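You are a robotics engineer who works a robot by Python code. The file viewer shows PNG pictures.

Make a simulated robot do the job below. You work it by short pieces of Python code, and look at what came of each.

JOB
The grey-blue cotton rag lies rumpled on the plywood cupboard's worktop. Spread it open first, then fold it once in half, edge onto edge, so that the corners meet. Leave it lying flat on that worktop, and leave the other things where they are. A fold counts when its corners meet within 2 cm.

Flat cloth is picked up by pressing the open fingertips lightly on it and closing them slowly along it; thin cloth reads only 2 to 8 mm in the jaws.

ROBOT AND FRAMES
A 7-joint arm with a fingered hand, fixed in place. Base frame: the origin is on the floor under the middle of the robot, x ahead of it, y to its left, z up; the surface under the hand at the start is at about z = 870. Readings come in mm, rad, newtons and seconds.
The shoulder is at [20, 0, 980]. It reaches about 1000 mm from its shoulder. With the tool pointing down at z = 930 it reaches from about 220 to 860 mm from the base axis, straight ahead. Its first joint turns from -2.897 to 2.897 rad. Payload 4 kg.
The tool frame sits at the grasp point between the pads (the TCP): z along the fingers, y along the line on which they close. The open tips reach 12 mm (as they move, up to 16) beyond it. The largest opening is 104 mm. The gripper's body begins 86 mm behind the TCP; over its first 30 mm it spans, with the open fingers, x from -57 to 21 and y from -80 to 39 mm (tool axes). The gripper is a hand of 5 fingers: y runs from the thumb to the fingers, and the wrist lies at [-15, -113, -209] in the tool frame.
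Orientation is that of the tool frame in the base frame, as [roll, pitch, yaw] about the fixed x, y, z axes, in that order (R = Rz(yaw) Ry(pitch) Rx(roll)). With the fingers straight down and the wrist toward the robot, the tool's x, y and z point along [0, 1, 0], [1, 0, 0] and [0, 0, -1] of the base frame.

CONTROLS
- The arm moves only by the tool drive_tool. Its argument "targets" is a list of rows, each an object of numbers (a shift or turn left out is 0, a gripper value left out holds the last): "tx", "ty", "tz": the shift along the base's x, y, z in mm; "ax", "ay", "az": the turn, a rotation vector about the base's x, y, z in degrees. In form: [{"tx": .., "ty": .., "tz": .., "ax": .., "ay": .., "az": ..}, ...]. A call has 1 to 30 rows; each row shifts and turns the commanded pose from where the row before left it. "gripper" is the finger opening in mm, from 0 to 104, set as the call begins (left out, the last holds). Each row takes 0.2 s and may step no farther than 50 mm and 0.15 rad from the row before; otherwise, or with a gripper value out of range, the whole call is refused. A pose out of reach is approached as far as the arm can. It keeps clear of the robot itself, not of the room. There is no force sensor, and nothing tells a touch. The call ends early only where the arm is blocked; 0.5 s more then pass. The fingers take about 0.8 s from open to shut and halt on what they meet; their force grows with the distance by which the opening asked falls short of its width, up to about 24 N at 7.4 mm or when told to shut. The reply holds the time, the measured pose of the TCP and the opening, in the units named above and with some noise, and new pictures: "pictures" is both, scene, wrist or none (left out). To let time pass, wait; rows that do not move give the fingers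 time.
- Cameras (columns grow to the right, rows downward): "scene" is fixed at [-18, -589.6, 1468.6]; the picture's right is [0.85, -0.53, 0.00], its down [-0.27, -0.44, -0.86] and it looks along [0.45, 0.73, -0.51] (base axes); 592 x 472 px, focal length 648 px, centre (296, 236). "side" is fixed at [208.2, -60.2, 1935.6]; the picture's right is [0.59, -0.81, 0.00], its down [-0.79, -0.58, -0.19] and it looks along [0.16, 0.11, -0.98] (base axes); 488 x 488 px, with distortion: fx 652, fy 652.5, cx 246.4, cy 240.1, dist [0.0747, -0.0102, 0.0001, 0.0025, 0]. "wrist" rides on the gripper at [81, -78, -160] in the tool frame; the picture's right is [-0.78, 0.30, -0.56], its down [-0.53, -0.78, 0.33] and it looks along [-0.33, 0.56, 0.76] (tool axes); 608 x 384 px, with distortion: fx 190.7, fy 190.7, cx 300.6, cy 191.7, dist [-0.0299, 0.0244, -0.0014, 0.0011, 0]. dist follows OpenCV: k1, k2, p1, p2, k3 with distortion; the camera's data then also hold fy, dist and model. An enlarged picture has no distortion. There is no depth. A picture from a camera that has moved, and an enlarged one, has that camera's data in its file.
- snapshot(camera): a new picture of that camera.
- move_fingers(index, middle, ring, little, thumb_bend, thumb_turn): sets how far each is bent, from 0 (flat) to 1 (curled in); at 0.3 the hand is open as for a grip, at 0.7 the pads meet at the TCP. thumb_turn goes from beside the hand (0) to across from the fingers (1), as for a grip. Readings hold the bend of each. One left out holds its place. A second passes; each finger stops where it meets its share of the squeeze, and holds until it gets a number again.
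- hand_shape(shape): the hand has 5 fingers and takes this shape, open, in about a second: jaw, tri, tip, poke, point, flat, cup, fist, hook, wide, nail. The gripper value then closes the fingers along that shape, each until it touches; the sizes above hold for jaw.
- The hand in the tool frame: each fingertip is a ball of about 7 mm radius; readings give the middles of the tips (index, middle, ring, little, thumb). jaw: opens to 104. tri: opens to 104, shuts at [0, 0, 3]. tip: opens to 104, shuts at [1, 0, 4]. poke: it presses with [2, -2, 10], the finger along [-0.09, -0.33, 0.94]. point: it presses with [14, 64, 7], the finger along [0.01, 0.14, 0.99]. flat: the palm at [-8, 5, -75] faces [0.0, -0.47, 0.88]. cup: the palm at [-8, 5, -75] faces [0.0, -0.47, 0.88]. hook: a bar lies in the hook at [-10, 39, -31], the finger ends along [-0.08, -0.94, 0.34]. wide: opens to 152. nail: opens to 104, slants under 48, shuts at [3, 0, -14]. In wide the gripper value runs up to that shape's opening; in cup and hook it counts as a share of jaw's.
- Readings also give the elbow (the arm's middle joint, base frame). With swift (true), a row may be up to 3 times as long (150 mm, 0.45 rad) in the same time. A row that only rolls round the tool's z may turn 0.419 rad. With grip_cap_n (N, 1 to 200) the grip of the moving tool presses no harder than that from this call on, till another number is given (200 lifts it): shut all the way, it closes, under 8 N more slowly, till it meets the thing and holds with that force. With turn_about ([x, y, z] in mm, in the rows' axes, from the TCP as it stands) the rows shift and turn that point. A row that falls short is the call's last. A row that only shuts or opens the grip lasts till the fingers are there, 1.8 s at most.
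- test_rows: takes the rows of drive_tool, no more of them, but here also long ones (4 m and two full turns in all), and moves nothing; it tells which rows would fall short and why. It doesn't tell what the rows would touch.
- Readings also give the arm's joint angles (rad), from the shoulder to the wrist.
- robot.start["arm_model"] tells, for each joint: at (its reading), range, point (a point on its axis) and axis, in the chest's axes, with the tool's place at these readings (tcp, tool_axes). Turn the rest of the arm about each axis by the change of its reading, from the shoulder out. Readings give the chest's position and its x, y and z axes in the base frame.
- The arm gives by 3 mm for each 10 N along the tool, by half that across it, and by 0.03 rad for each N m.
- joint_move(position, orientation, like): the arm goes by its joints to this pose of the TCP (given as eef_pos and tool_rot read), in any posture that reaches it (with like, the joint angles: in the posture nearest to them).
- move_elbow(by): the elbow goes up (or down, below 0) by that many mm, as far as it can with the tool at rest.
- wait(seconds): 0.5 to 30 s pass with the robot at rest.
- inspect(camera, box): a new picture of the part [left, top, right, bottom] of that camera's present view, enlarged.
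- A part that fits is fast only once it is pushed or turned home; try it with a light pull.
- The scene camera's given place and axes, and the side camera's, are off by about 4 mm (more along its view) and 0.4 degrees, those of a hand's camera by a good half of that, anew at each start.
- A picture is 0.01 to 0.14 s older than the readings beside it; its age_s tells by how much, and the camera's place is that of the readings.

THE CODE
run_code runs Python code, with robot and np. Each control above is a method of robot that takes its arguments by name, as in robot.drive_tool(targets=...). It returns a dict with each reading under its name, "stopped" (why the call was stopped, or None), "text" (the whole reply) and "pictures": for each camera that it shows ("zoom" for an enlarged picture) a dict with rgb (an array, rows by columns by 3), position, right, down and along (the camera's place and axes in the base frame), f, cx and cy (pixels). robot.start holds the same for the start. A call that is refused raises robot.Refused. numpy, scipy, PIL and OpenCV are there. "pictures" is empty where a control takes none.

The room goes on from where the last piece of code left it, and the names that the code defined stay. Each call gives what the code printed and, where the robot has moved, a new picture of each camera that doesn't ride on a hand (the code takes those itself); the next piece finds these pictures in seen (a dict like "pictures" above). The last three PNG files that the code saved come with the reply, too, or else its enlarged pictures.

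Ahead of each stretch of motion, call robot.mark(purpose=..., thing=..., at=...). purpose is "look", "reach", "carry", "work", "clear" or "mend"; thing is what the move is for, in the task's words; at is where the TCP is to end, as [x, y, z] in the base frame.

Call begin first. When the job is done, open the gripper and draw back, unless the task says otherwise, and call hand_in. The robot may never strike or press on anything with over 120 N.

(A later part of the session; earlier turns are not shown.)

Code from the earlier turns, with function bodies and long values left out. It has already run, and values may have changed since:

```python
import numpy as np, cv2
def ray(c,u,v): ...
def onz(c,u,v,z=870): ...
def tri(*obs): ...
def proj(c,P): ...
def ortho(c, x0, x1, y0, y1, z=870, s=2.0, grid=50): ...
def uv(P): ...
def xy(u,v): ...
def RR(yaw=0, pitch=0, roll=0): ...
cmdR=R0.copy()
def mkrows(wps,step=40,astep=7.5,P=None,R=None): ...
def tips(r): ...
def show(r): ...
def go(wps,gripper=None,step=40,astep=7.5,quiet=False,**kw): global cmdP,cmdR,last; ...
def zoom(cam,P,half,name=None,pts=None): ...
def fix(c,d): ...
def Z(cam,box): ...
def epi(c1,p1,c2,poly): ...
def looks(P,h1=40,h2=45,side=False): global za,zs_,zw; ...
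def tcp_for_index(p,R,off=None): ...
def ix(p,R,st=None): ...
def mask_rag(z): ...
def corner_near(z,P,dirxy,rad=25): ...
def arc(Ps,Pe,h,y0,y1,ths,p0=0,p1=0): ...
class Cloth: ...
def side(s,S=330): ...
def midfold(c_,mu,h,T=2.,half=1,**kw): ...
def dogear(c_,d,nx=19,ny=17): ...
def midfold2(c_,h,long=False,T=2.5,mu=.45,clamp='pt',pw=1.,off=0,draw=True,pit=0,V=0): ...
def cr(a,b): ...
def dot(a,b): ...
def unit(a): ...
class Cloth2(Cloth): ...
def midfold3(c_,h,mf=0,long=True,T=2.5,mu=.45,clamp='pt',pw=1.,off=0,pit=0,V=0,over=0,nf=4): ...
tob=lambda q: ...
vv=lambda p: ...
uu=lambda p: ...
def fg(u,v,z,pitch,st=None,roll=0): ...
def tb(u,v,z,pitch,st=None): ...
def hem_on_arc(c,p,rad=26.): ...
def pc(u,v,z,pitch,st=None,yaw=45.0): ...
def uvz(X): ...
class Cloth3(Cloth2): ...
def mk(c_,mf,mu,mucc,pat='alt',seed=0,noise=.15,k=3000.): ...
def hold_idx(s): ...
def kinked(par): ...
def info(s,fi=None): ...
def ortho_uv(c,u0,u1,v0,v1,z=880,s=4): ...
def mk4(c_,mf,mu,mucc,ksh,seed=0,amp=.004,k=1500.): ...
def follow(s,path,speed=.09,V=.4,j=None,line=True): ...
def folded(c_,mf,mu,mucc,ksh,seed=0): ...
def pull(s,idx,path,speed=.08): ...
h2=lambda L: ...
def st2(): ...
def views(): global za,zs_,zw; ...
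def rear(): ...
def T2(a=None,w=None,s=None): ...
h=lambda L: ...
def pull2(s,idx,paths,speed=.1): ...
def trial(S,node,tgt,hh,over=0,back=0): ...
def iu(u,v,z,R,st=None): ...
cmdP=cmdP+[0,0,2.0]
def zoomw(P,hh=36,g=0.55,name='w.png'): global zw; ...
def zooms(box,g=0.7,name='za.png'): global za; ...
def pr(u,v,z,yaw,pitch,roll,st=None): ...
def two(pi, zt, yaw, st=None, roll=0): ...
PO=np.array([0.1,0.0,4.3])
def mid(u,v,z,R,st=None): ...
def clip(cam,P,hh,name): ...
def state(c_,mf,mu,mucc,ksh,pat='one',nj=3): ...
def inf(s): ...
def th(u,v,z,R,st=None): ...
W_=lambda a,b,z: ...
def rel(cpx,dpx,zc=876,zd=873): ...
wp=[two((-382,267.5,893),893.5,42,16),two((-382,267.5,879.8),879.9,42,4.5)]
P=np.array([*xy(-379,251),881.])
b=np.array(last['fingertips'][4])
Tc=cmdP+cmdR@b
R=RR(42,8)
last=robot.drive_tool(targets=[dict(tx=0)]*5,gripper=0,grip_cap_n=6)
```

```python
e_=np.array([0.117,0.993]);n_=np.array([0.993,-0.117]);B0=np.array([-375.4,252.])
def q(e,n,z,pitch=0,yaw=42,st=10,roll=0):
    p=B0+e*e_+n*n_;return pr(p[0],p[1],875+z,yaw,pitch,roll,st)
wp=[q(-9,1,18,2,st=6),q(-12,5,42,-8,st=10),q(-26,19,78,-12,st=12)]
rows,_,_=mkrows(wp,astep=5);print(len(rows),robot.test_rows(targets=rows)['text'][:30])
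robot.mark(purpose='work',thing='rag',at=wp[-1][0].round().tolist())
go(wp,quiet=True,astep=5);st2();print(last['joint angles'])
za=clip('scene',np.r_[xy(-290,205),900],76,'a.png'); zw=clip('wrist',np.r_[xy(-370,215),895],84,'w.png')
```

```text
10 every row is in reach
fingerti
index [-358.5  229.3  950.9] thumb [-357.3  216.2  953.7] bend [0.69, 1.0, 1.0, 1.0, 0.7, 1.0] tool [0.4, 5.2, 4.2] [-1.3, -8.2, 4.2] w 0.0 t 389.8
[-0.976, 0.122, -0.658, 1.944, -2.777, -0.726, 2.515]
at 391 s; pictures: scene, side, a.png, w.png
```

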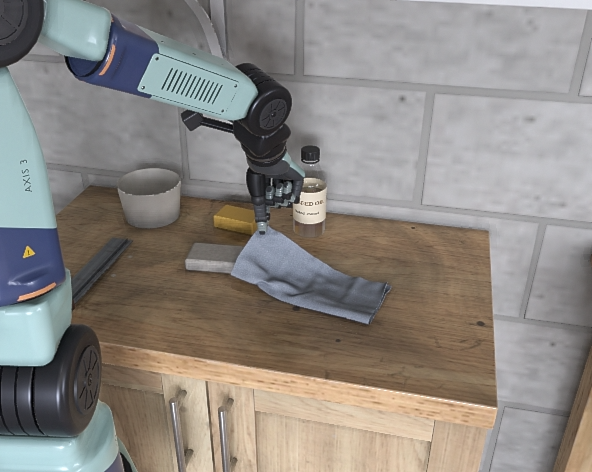

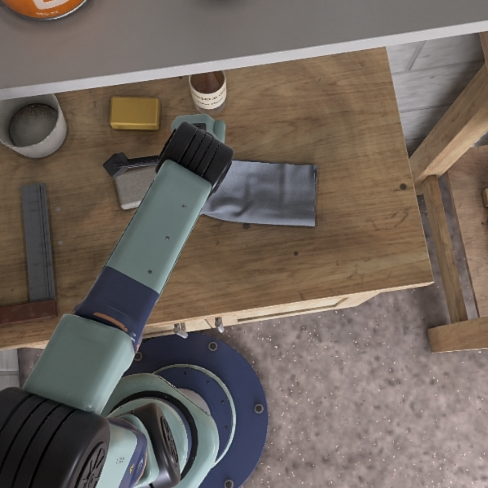

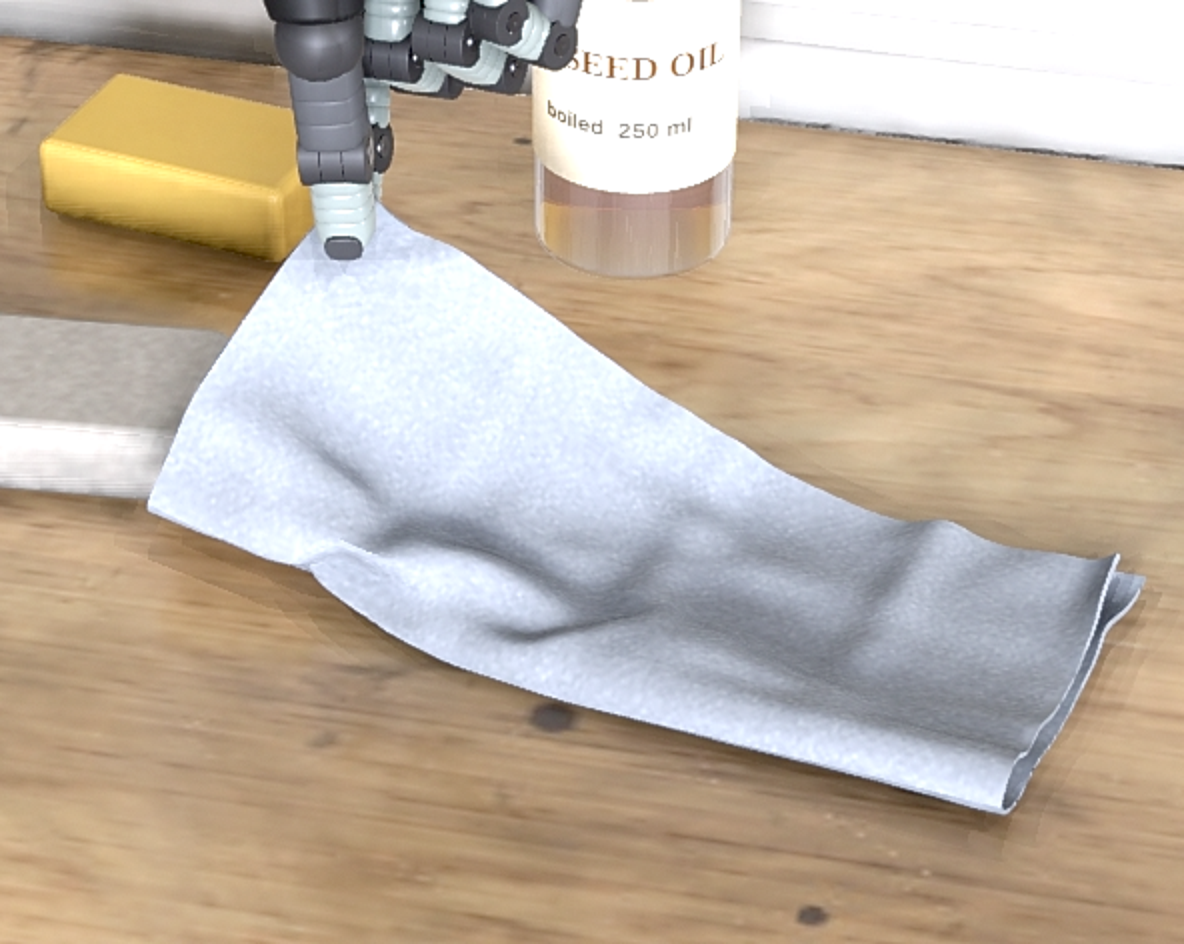

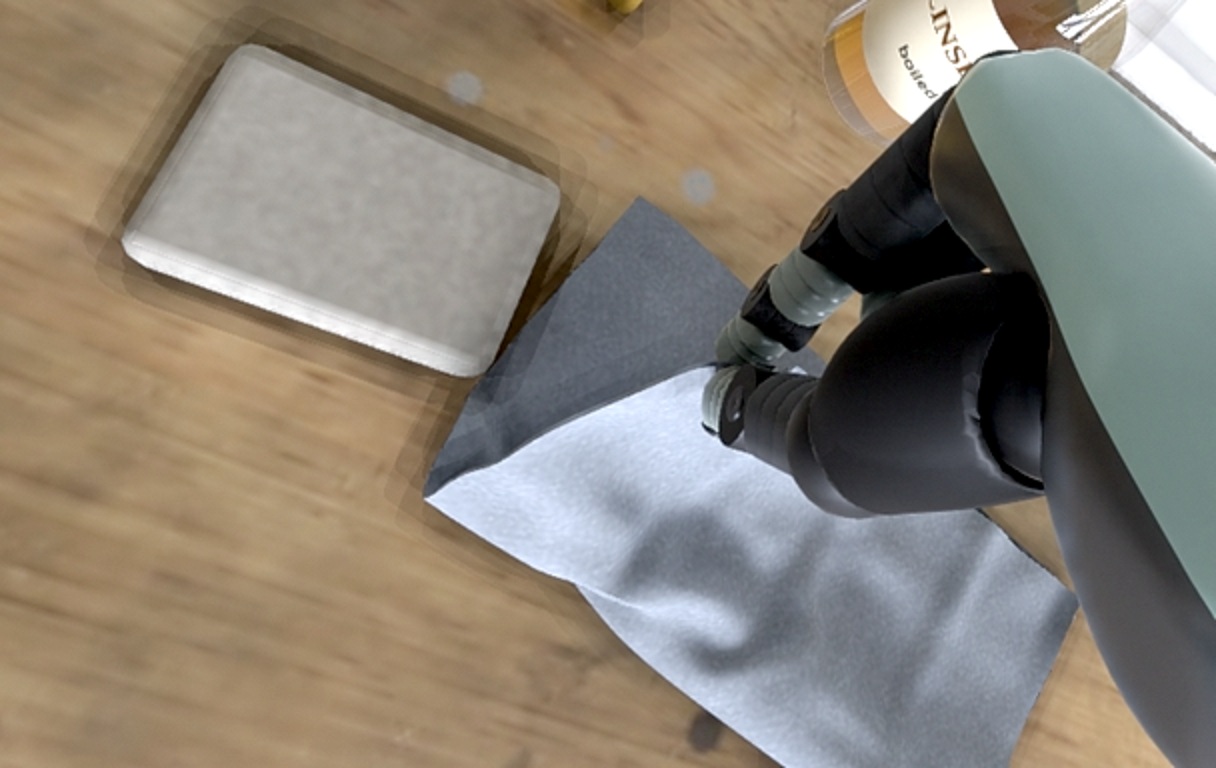

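```python
print('L',T2((149,508),(425,499)),'kink',T2((311,568),(575,582)),'D',np.round(uvz(onz(zw,640/2,196/2,873.5)),1))
zw=clip('wrist',np.r_[xy(-385,190),890],30,'w.png');za=clip('scene',np.r_[xy(-360,185),895],30,'a.png')
```

```text
L (array([-399.2,  171. ,  893.8]), [0.5, 0.5]) kink (array([-353.5,  165.2,  887.3]), [0.8, 0.8]) D [-381.8  273.4  873.5]
at 396 s; pictures: w.png, a.png
```

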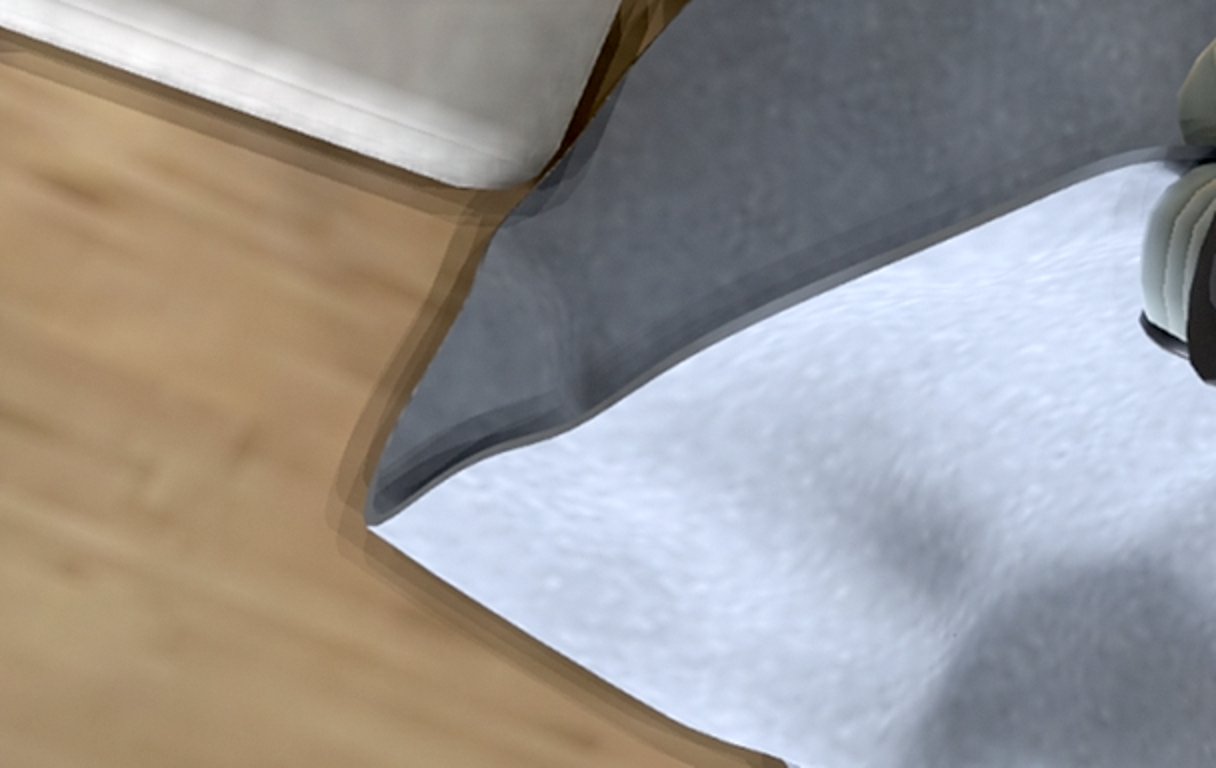

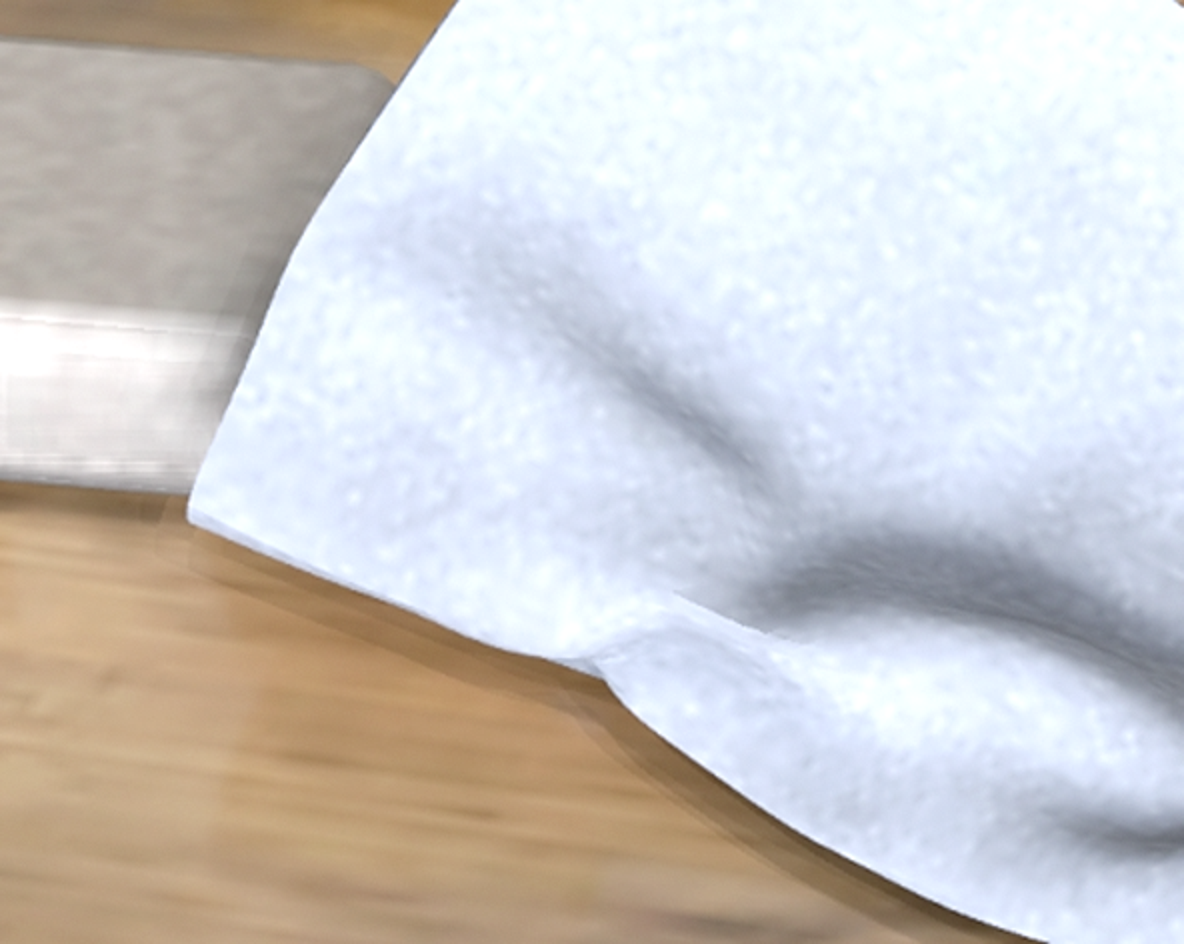

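```python
wp=[q(-50,35,95,-6,st=12),q(-78,52,98,2,st=12)]
rows,_,_=mkrows(wp,astep=5);print(len(rows),robot.test_rows(targets=rows)['text'][:30])
robot.mark(purpose='work',thing='rag',at=wp[-1][0].round().tolist())
go(wp,quiet=True,astep=5);st2();print(last['joint angles'])
za=clip('scene',np.r_[xy(-290,195),905],76,'a.png'); zw=clip('wrist',np.r_[xy(-360,200),900],84,'w.png')
```

```text
6 every row is in reach
fingerti
index [-333.5  174.7  972.8] thumb [-332.3  161.3  972.3] bend [0.69, 1.0, 1.0, 1.0, 0.7, 1.0] tool [0.4, 5.2, 4.2] [-1.3, -8.2, 4.2] w 0.0 t 402.0
[-0.927, -0.164, -0.719, 2.171, -2.683, -0.541, 2.255]
at 403 s; pictures: scene, side, a.png, w.png
```

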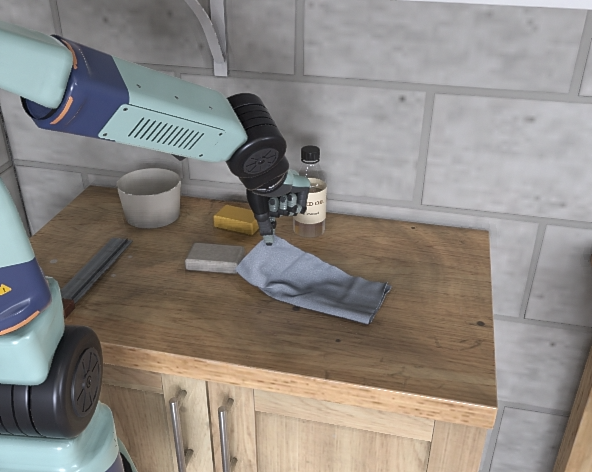

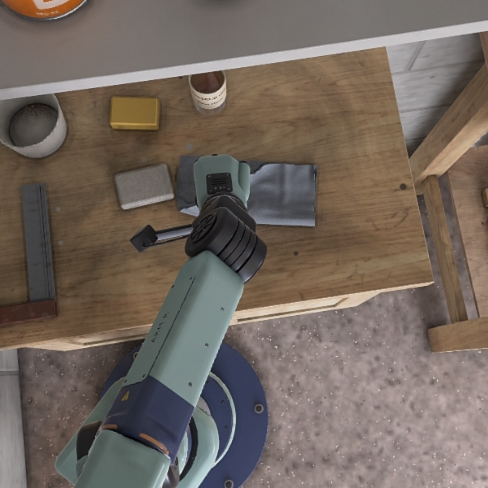

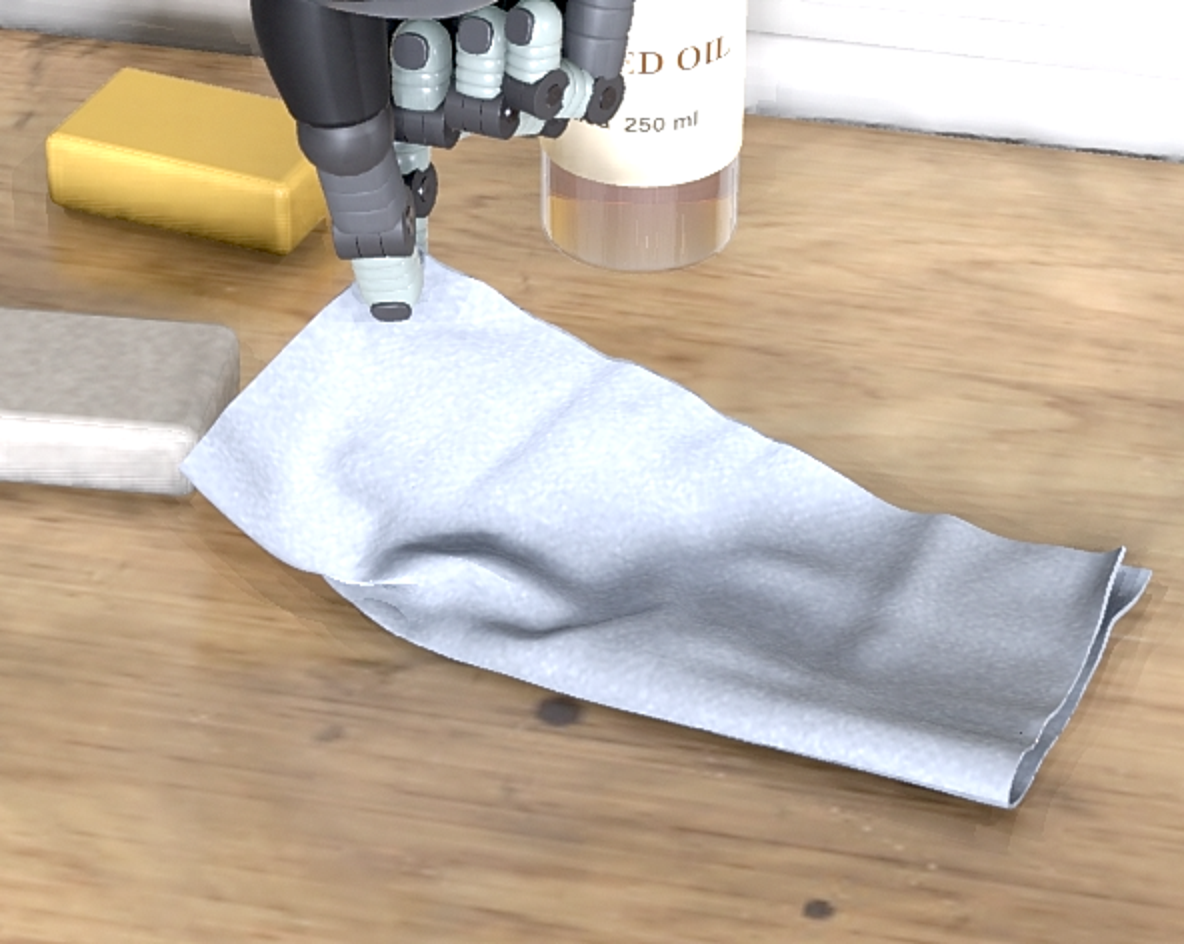

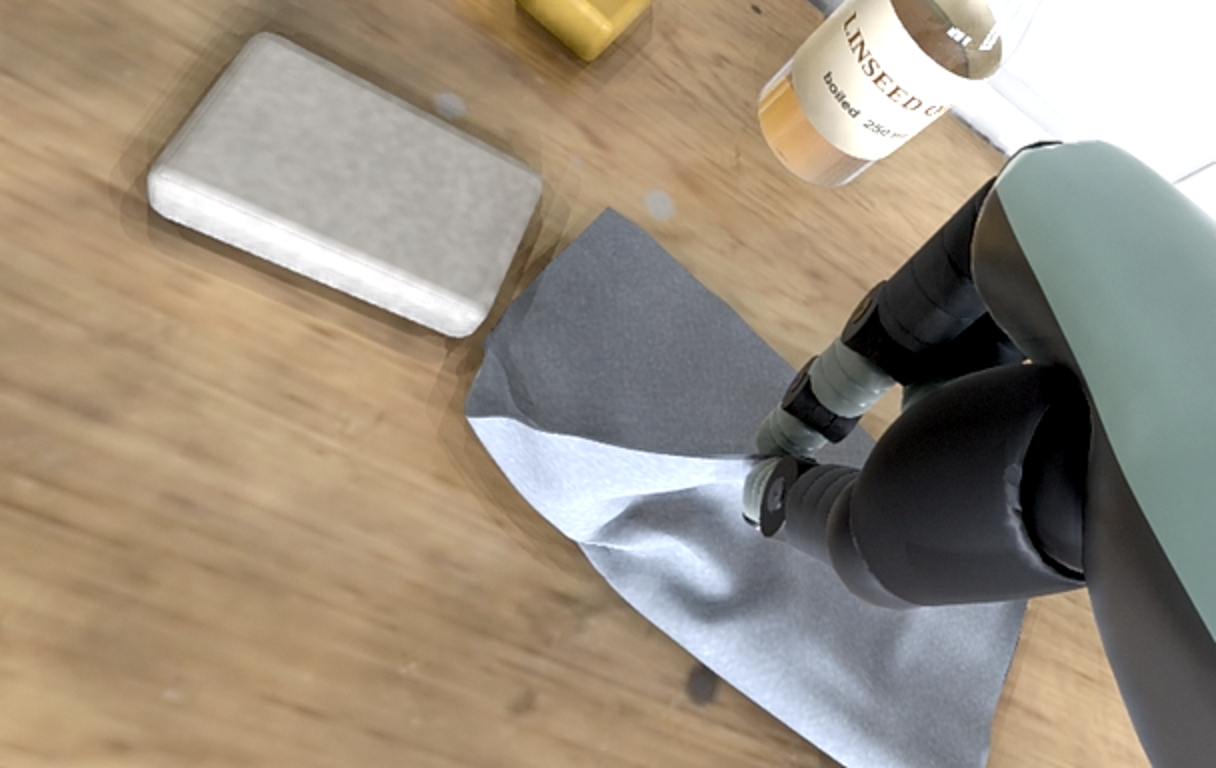

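```python
print('L',T2((181,466),(466,415)),'kink',T2((323,574),(578,542)),'D',np.round(uvz(onz(zw,609/2,207/2,873.5)),1))
zw=clip('wrist',np.r_[xy(-365,180),900],34,'w.png');za=clip('scene',np.r_[xy(-345,175),902],34,'a.png');zs_=clip('side',np.r_[xy(-370,210),890],40,'s.png')
```

```text
L (array([-391.9,  171.3,  905.5]), [0.6, 0.6]) kink (array([-348.9,  157.2,  890.4]), [1.4, 1.4]) D [-380.7  273.1  873.5]
at 409 s; pictures: w.png, a.png, s.png
```

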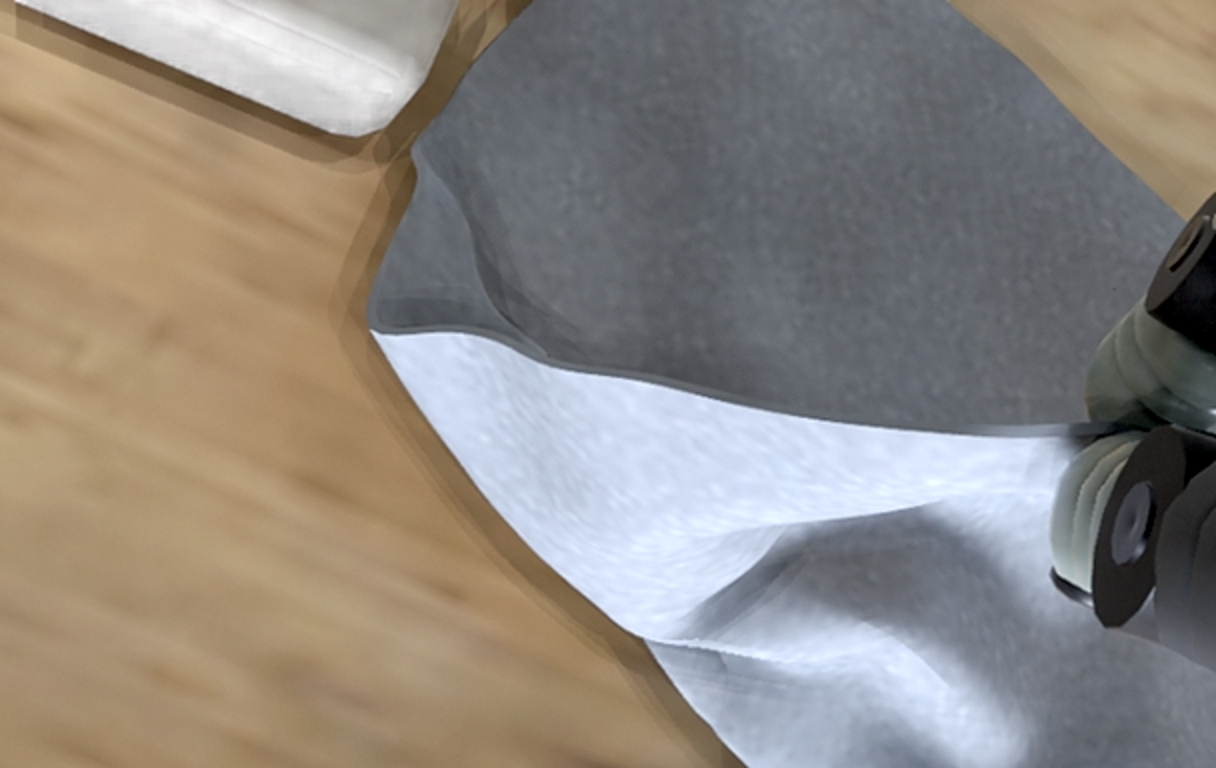

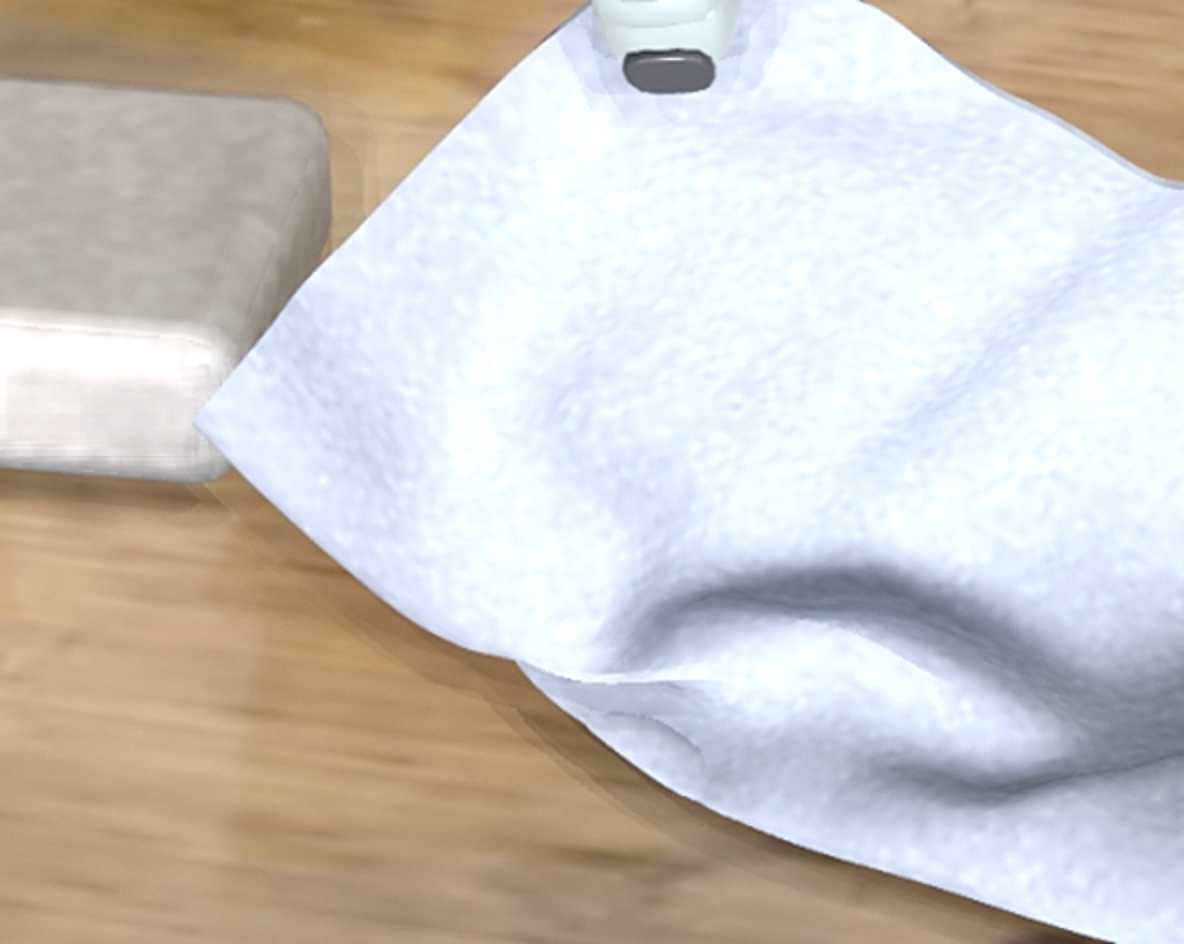

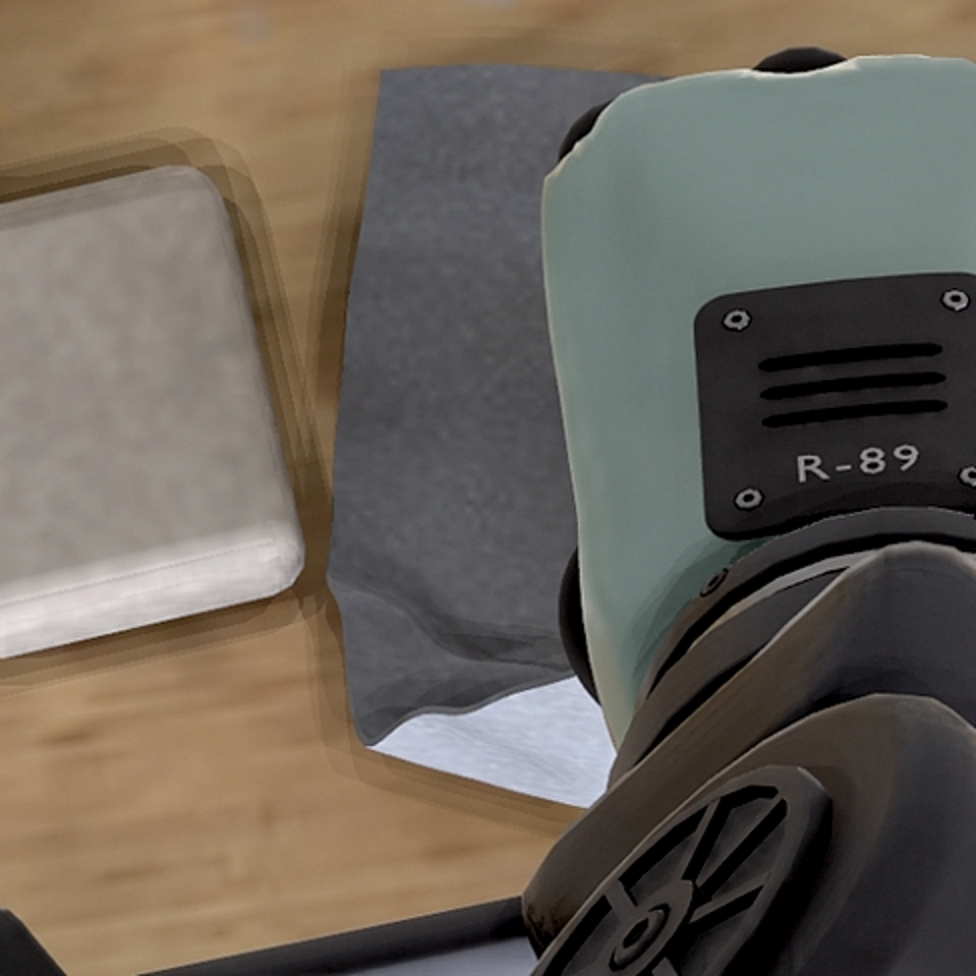

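```python
wp=[q(-62,62,124,0,st=10)]
rows,_,_=mkrows(wp,astep=5);print(len(rows),robot.test_rows(targets=rows)['text'][:30])
robot.mark(purpose='work',thing='rag',at=wp[-1][0].round().tolist())
go(wp,quiet=True,astep=5);st2();print(last['joint angles'])
za=clip('scene',np.r_[xy(-290,195),912],76,'a.png'); zw=clip('wrist',np.r_[xy(-350,205),905],76,'w.png')
```

```text
4 every row is in reach
fingerti
index [-320.8  189.   998.8] thumb [-319.6  175.6  998.7] bend [0.69, 1.0, 1.0, 1.0, 0.7, 1.0] tool [0.4, 5.2, 4.2] [-1.3, -8.2, 4.2] w 0.0 t 414.5
[-0.897, -0.12, -0.698, 2.058, -2.726, -0.646, 2.32]
at 416 s; pictures: scene, side, a.png, w.png
```

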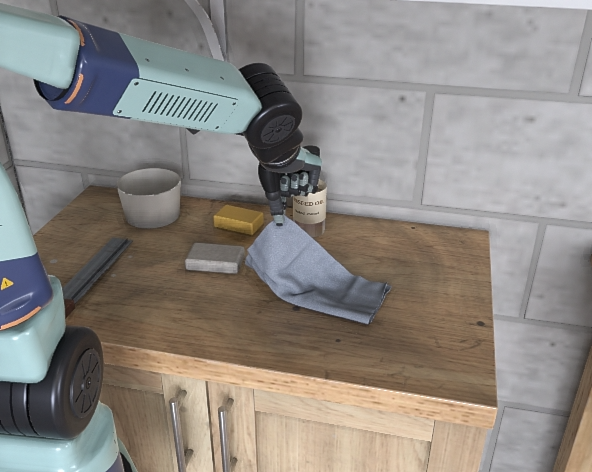

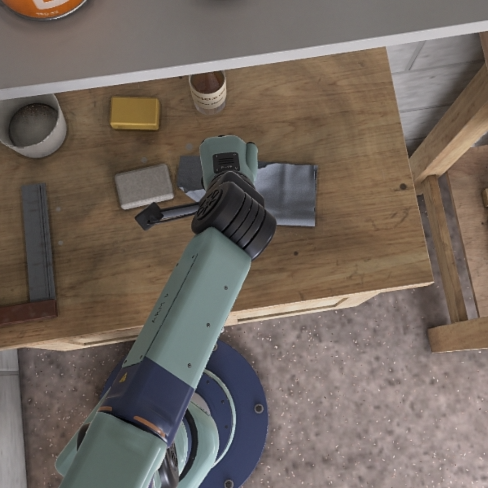

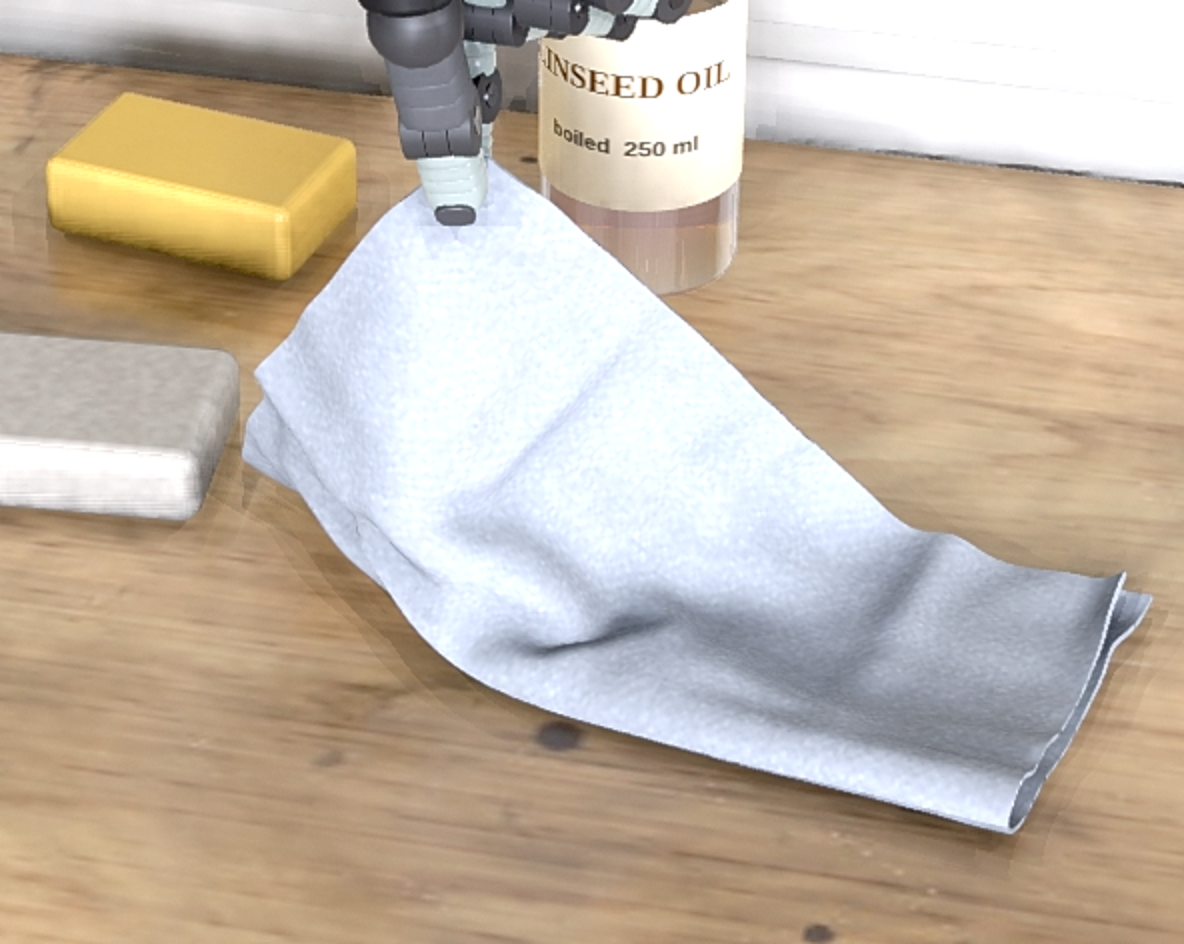

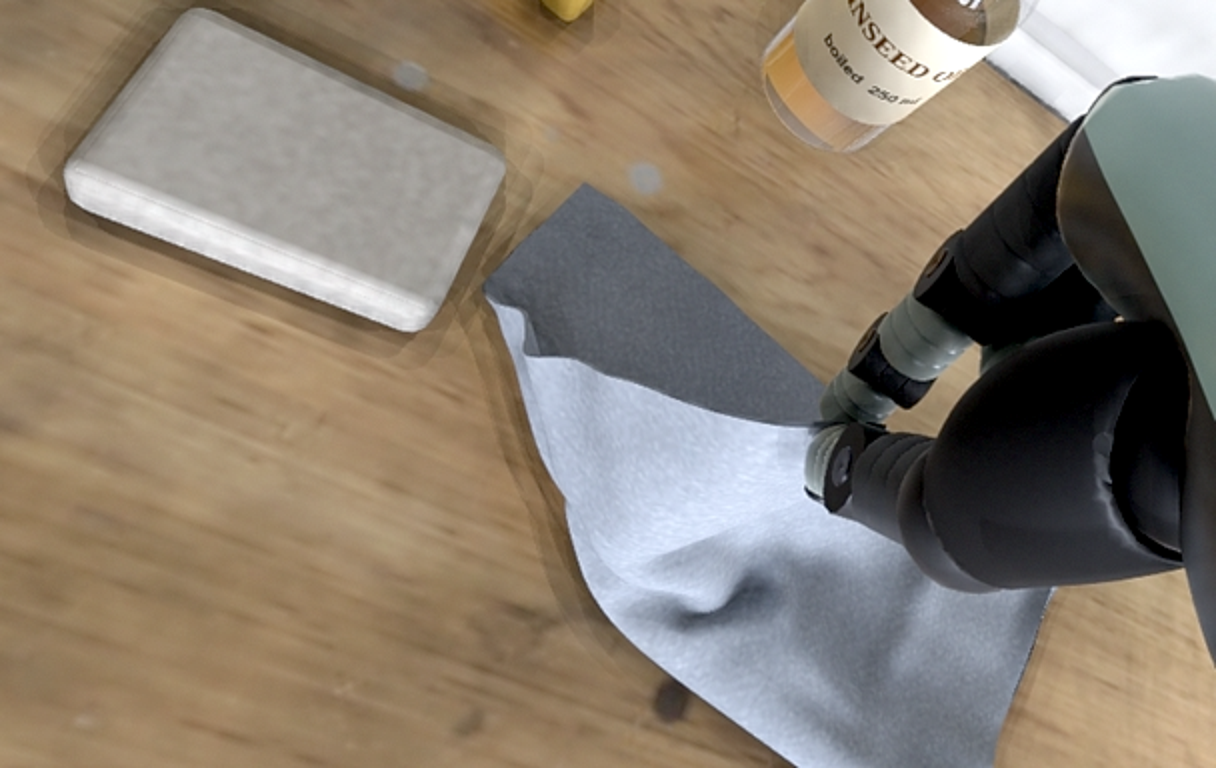

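```python
wp=[q(-28,44,108,-6,st=13),q(-4,26,80,-12,st=13),q(6,12,50,-16,st=11)]
rows,_,_=mkrows(wp,astep=5);print(len(rows),robot.test_rows(targets=rows)['text'][:30])
robot.mark(purpose='work',thing='rag',at=wp[-1][0].round().tolist())
go(wp,quiet=True,astep=5);st2();print(last['joint angles'])
za=clip('scene',np.r_[xy(-285,210),895],72,'a.png'); zw=clip('wrist',np.r_[xy(-365,225),890],76,'w.png')
```

```text
12 every row is in reach
fingerti
index [-362.7  262.1  924.8] thumb [-361.6  249.1  928.5] bend [0.69, 1.0, 1.0, 1.0, 0.7, 1.0] tool [0.4, 5.2, 4.2] [-1.3, -8.2, 4.2] w 0.0 t 420.5
[-0.991, 0.288, -0.674, 1.852, -2.688, -0.757, 2.491]
at 422 s; pictures: scene, side, a.png, w.png
```

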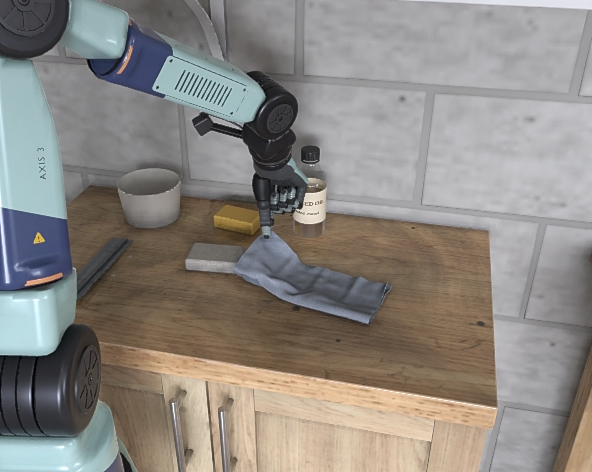

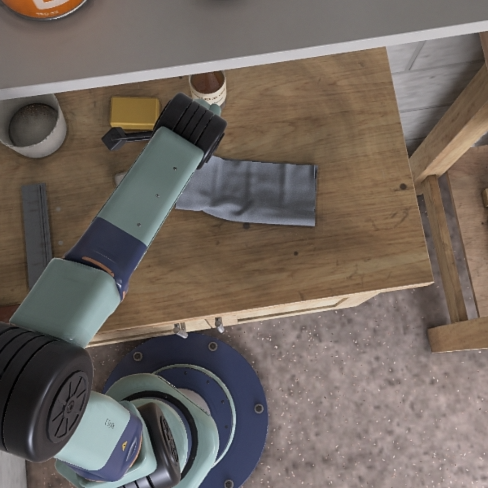

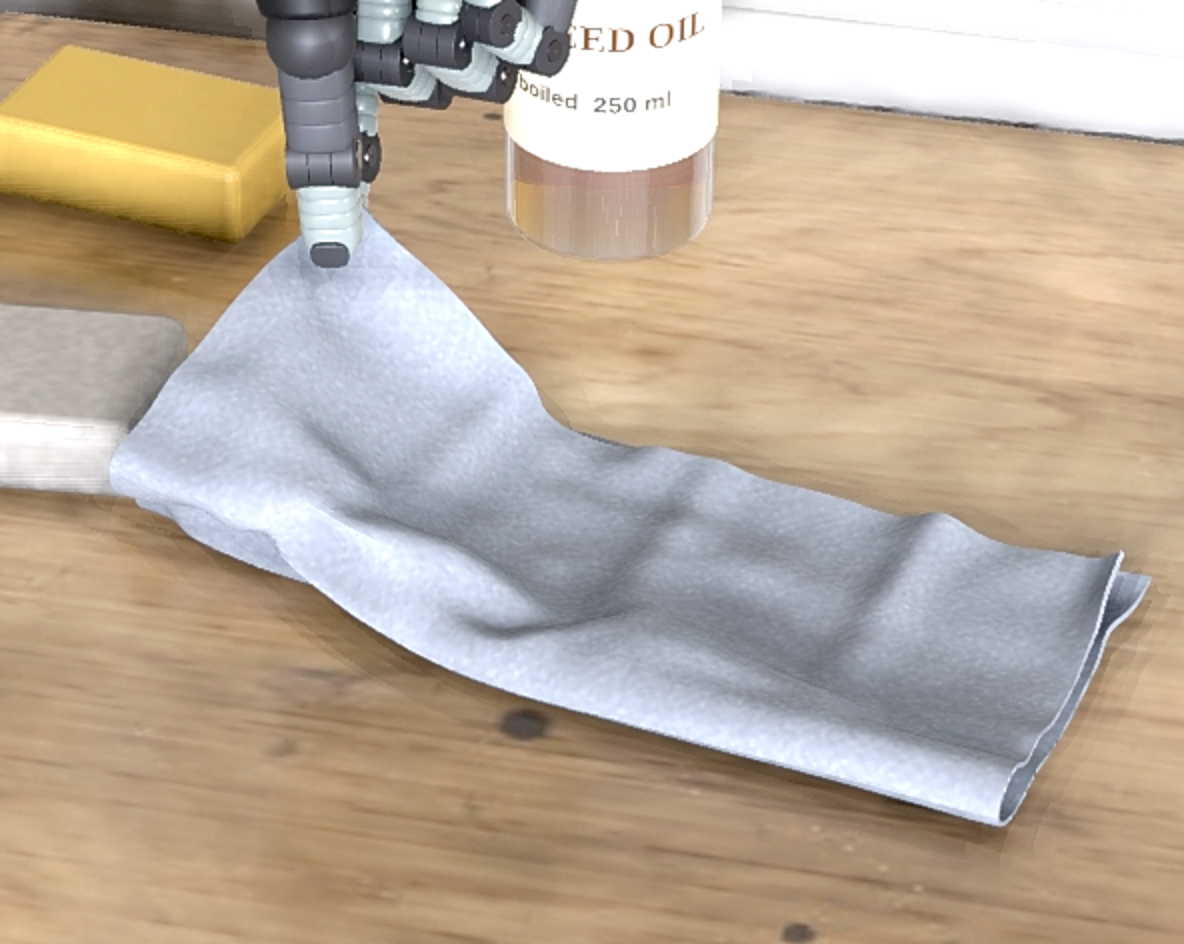

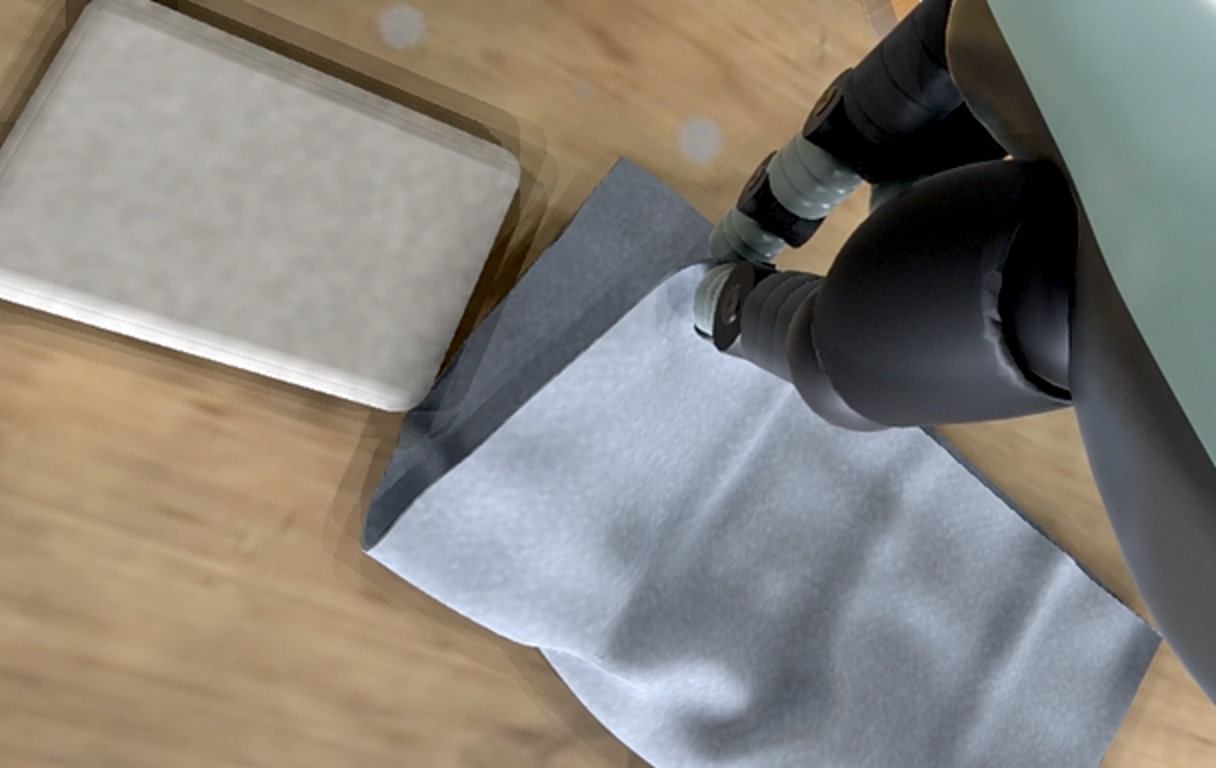

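```python
print('L',T2((111,463),(367,550)),'kink',T2((277,537),(541,648)),'D',np.round(uvz(onz(zw,623/2,156/2,873.5)),1))
zw=clip('wrist',np.r_[xy(-388,200),890],32,'w.png');za=clip('scene',np.r_[xy(-360,185),892],32,'a.png')
```

```text
L (array([-398.3,  179.7,  900.1]), [0.3, 0.3]) kink (array([-354. ,  171.1,  891.5]), [0.1, 0.1]) D [-382.6  274.3  873.5]
at 427 s; pictures: w.png, a.png
```

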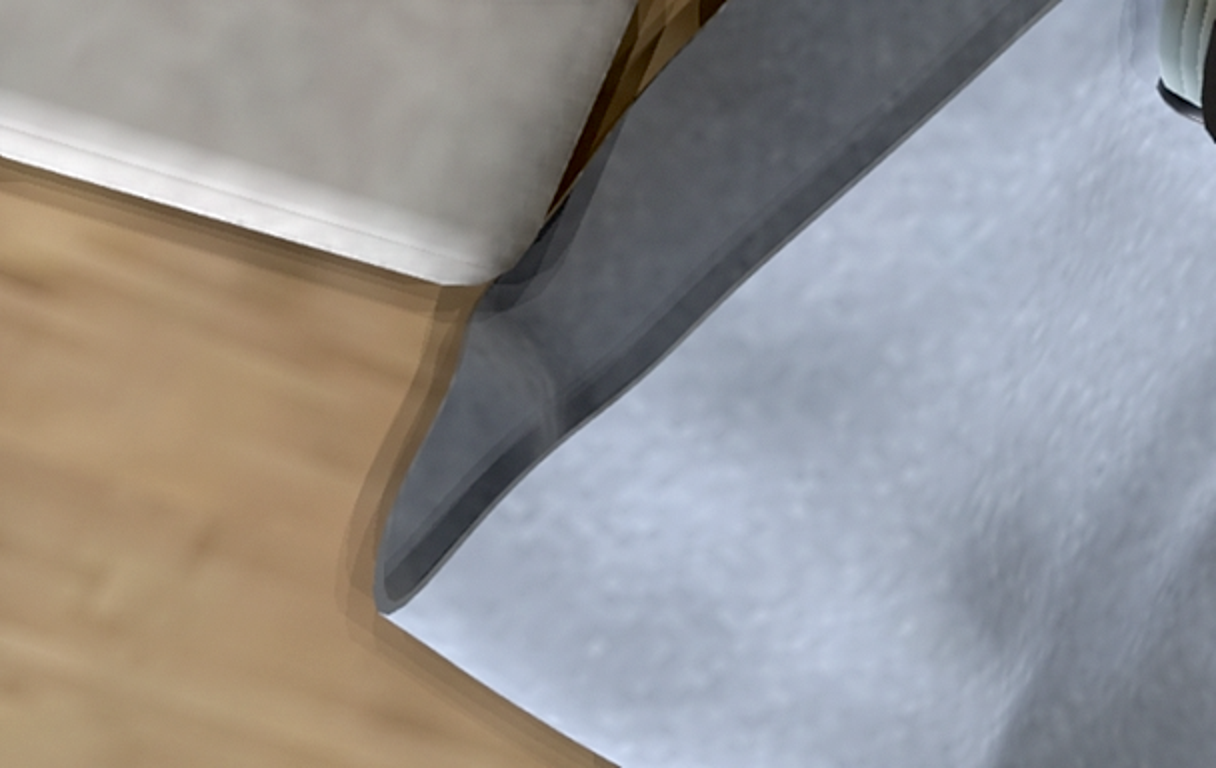

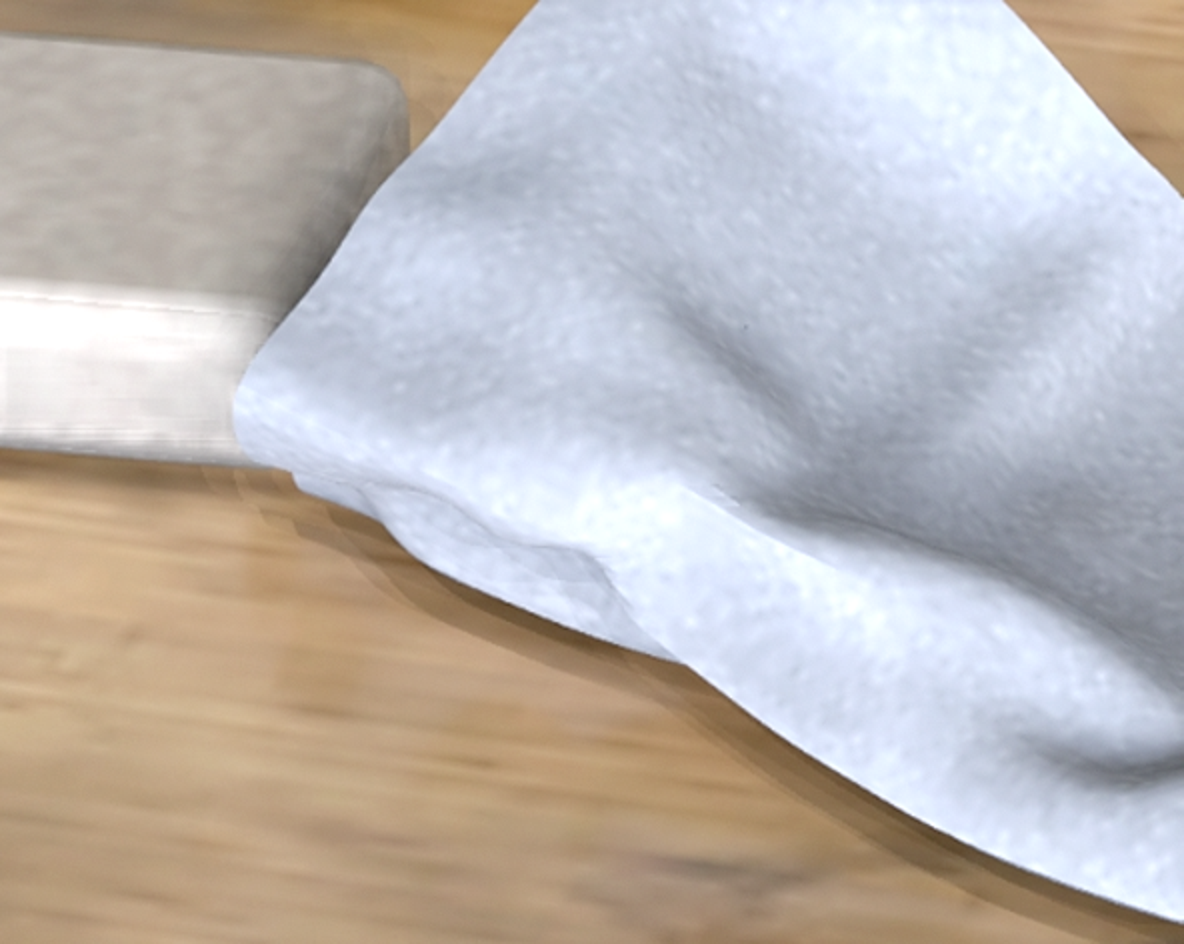

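```python
wp=[q(10,5,30,-16,st=8),q(12,1,15,-14,st=6)]
robot.mark(purpose='work',thing='rag',at=wp[-1][0].round().tolist())
go(wp,quiet=True,astep=5);st2();print(last['joint angles'])
za=clip('scene',np.r_[xy(-285,210),885],72,'a.png'); zw=clip('wrist',np.r_[xy(-378,228),882],60,'w.png')
```

```text
index [-372.4  270.2  890.3] thumb [-371.3  257.2  893.5] bend [0.69, 1.0, 1.0, 1.0, 0.7, 1.0] tool [0.4, 5.2, 4.2] [-1.3, -8.2, 4.2] w 0.0 t 428.6
[-0.998, 0.342, -0.66, 1.908, -2.566, -0.641, 2.403]
at 430 s; pictures: scene, side, a.png, w.png
```

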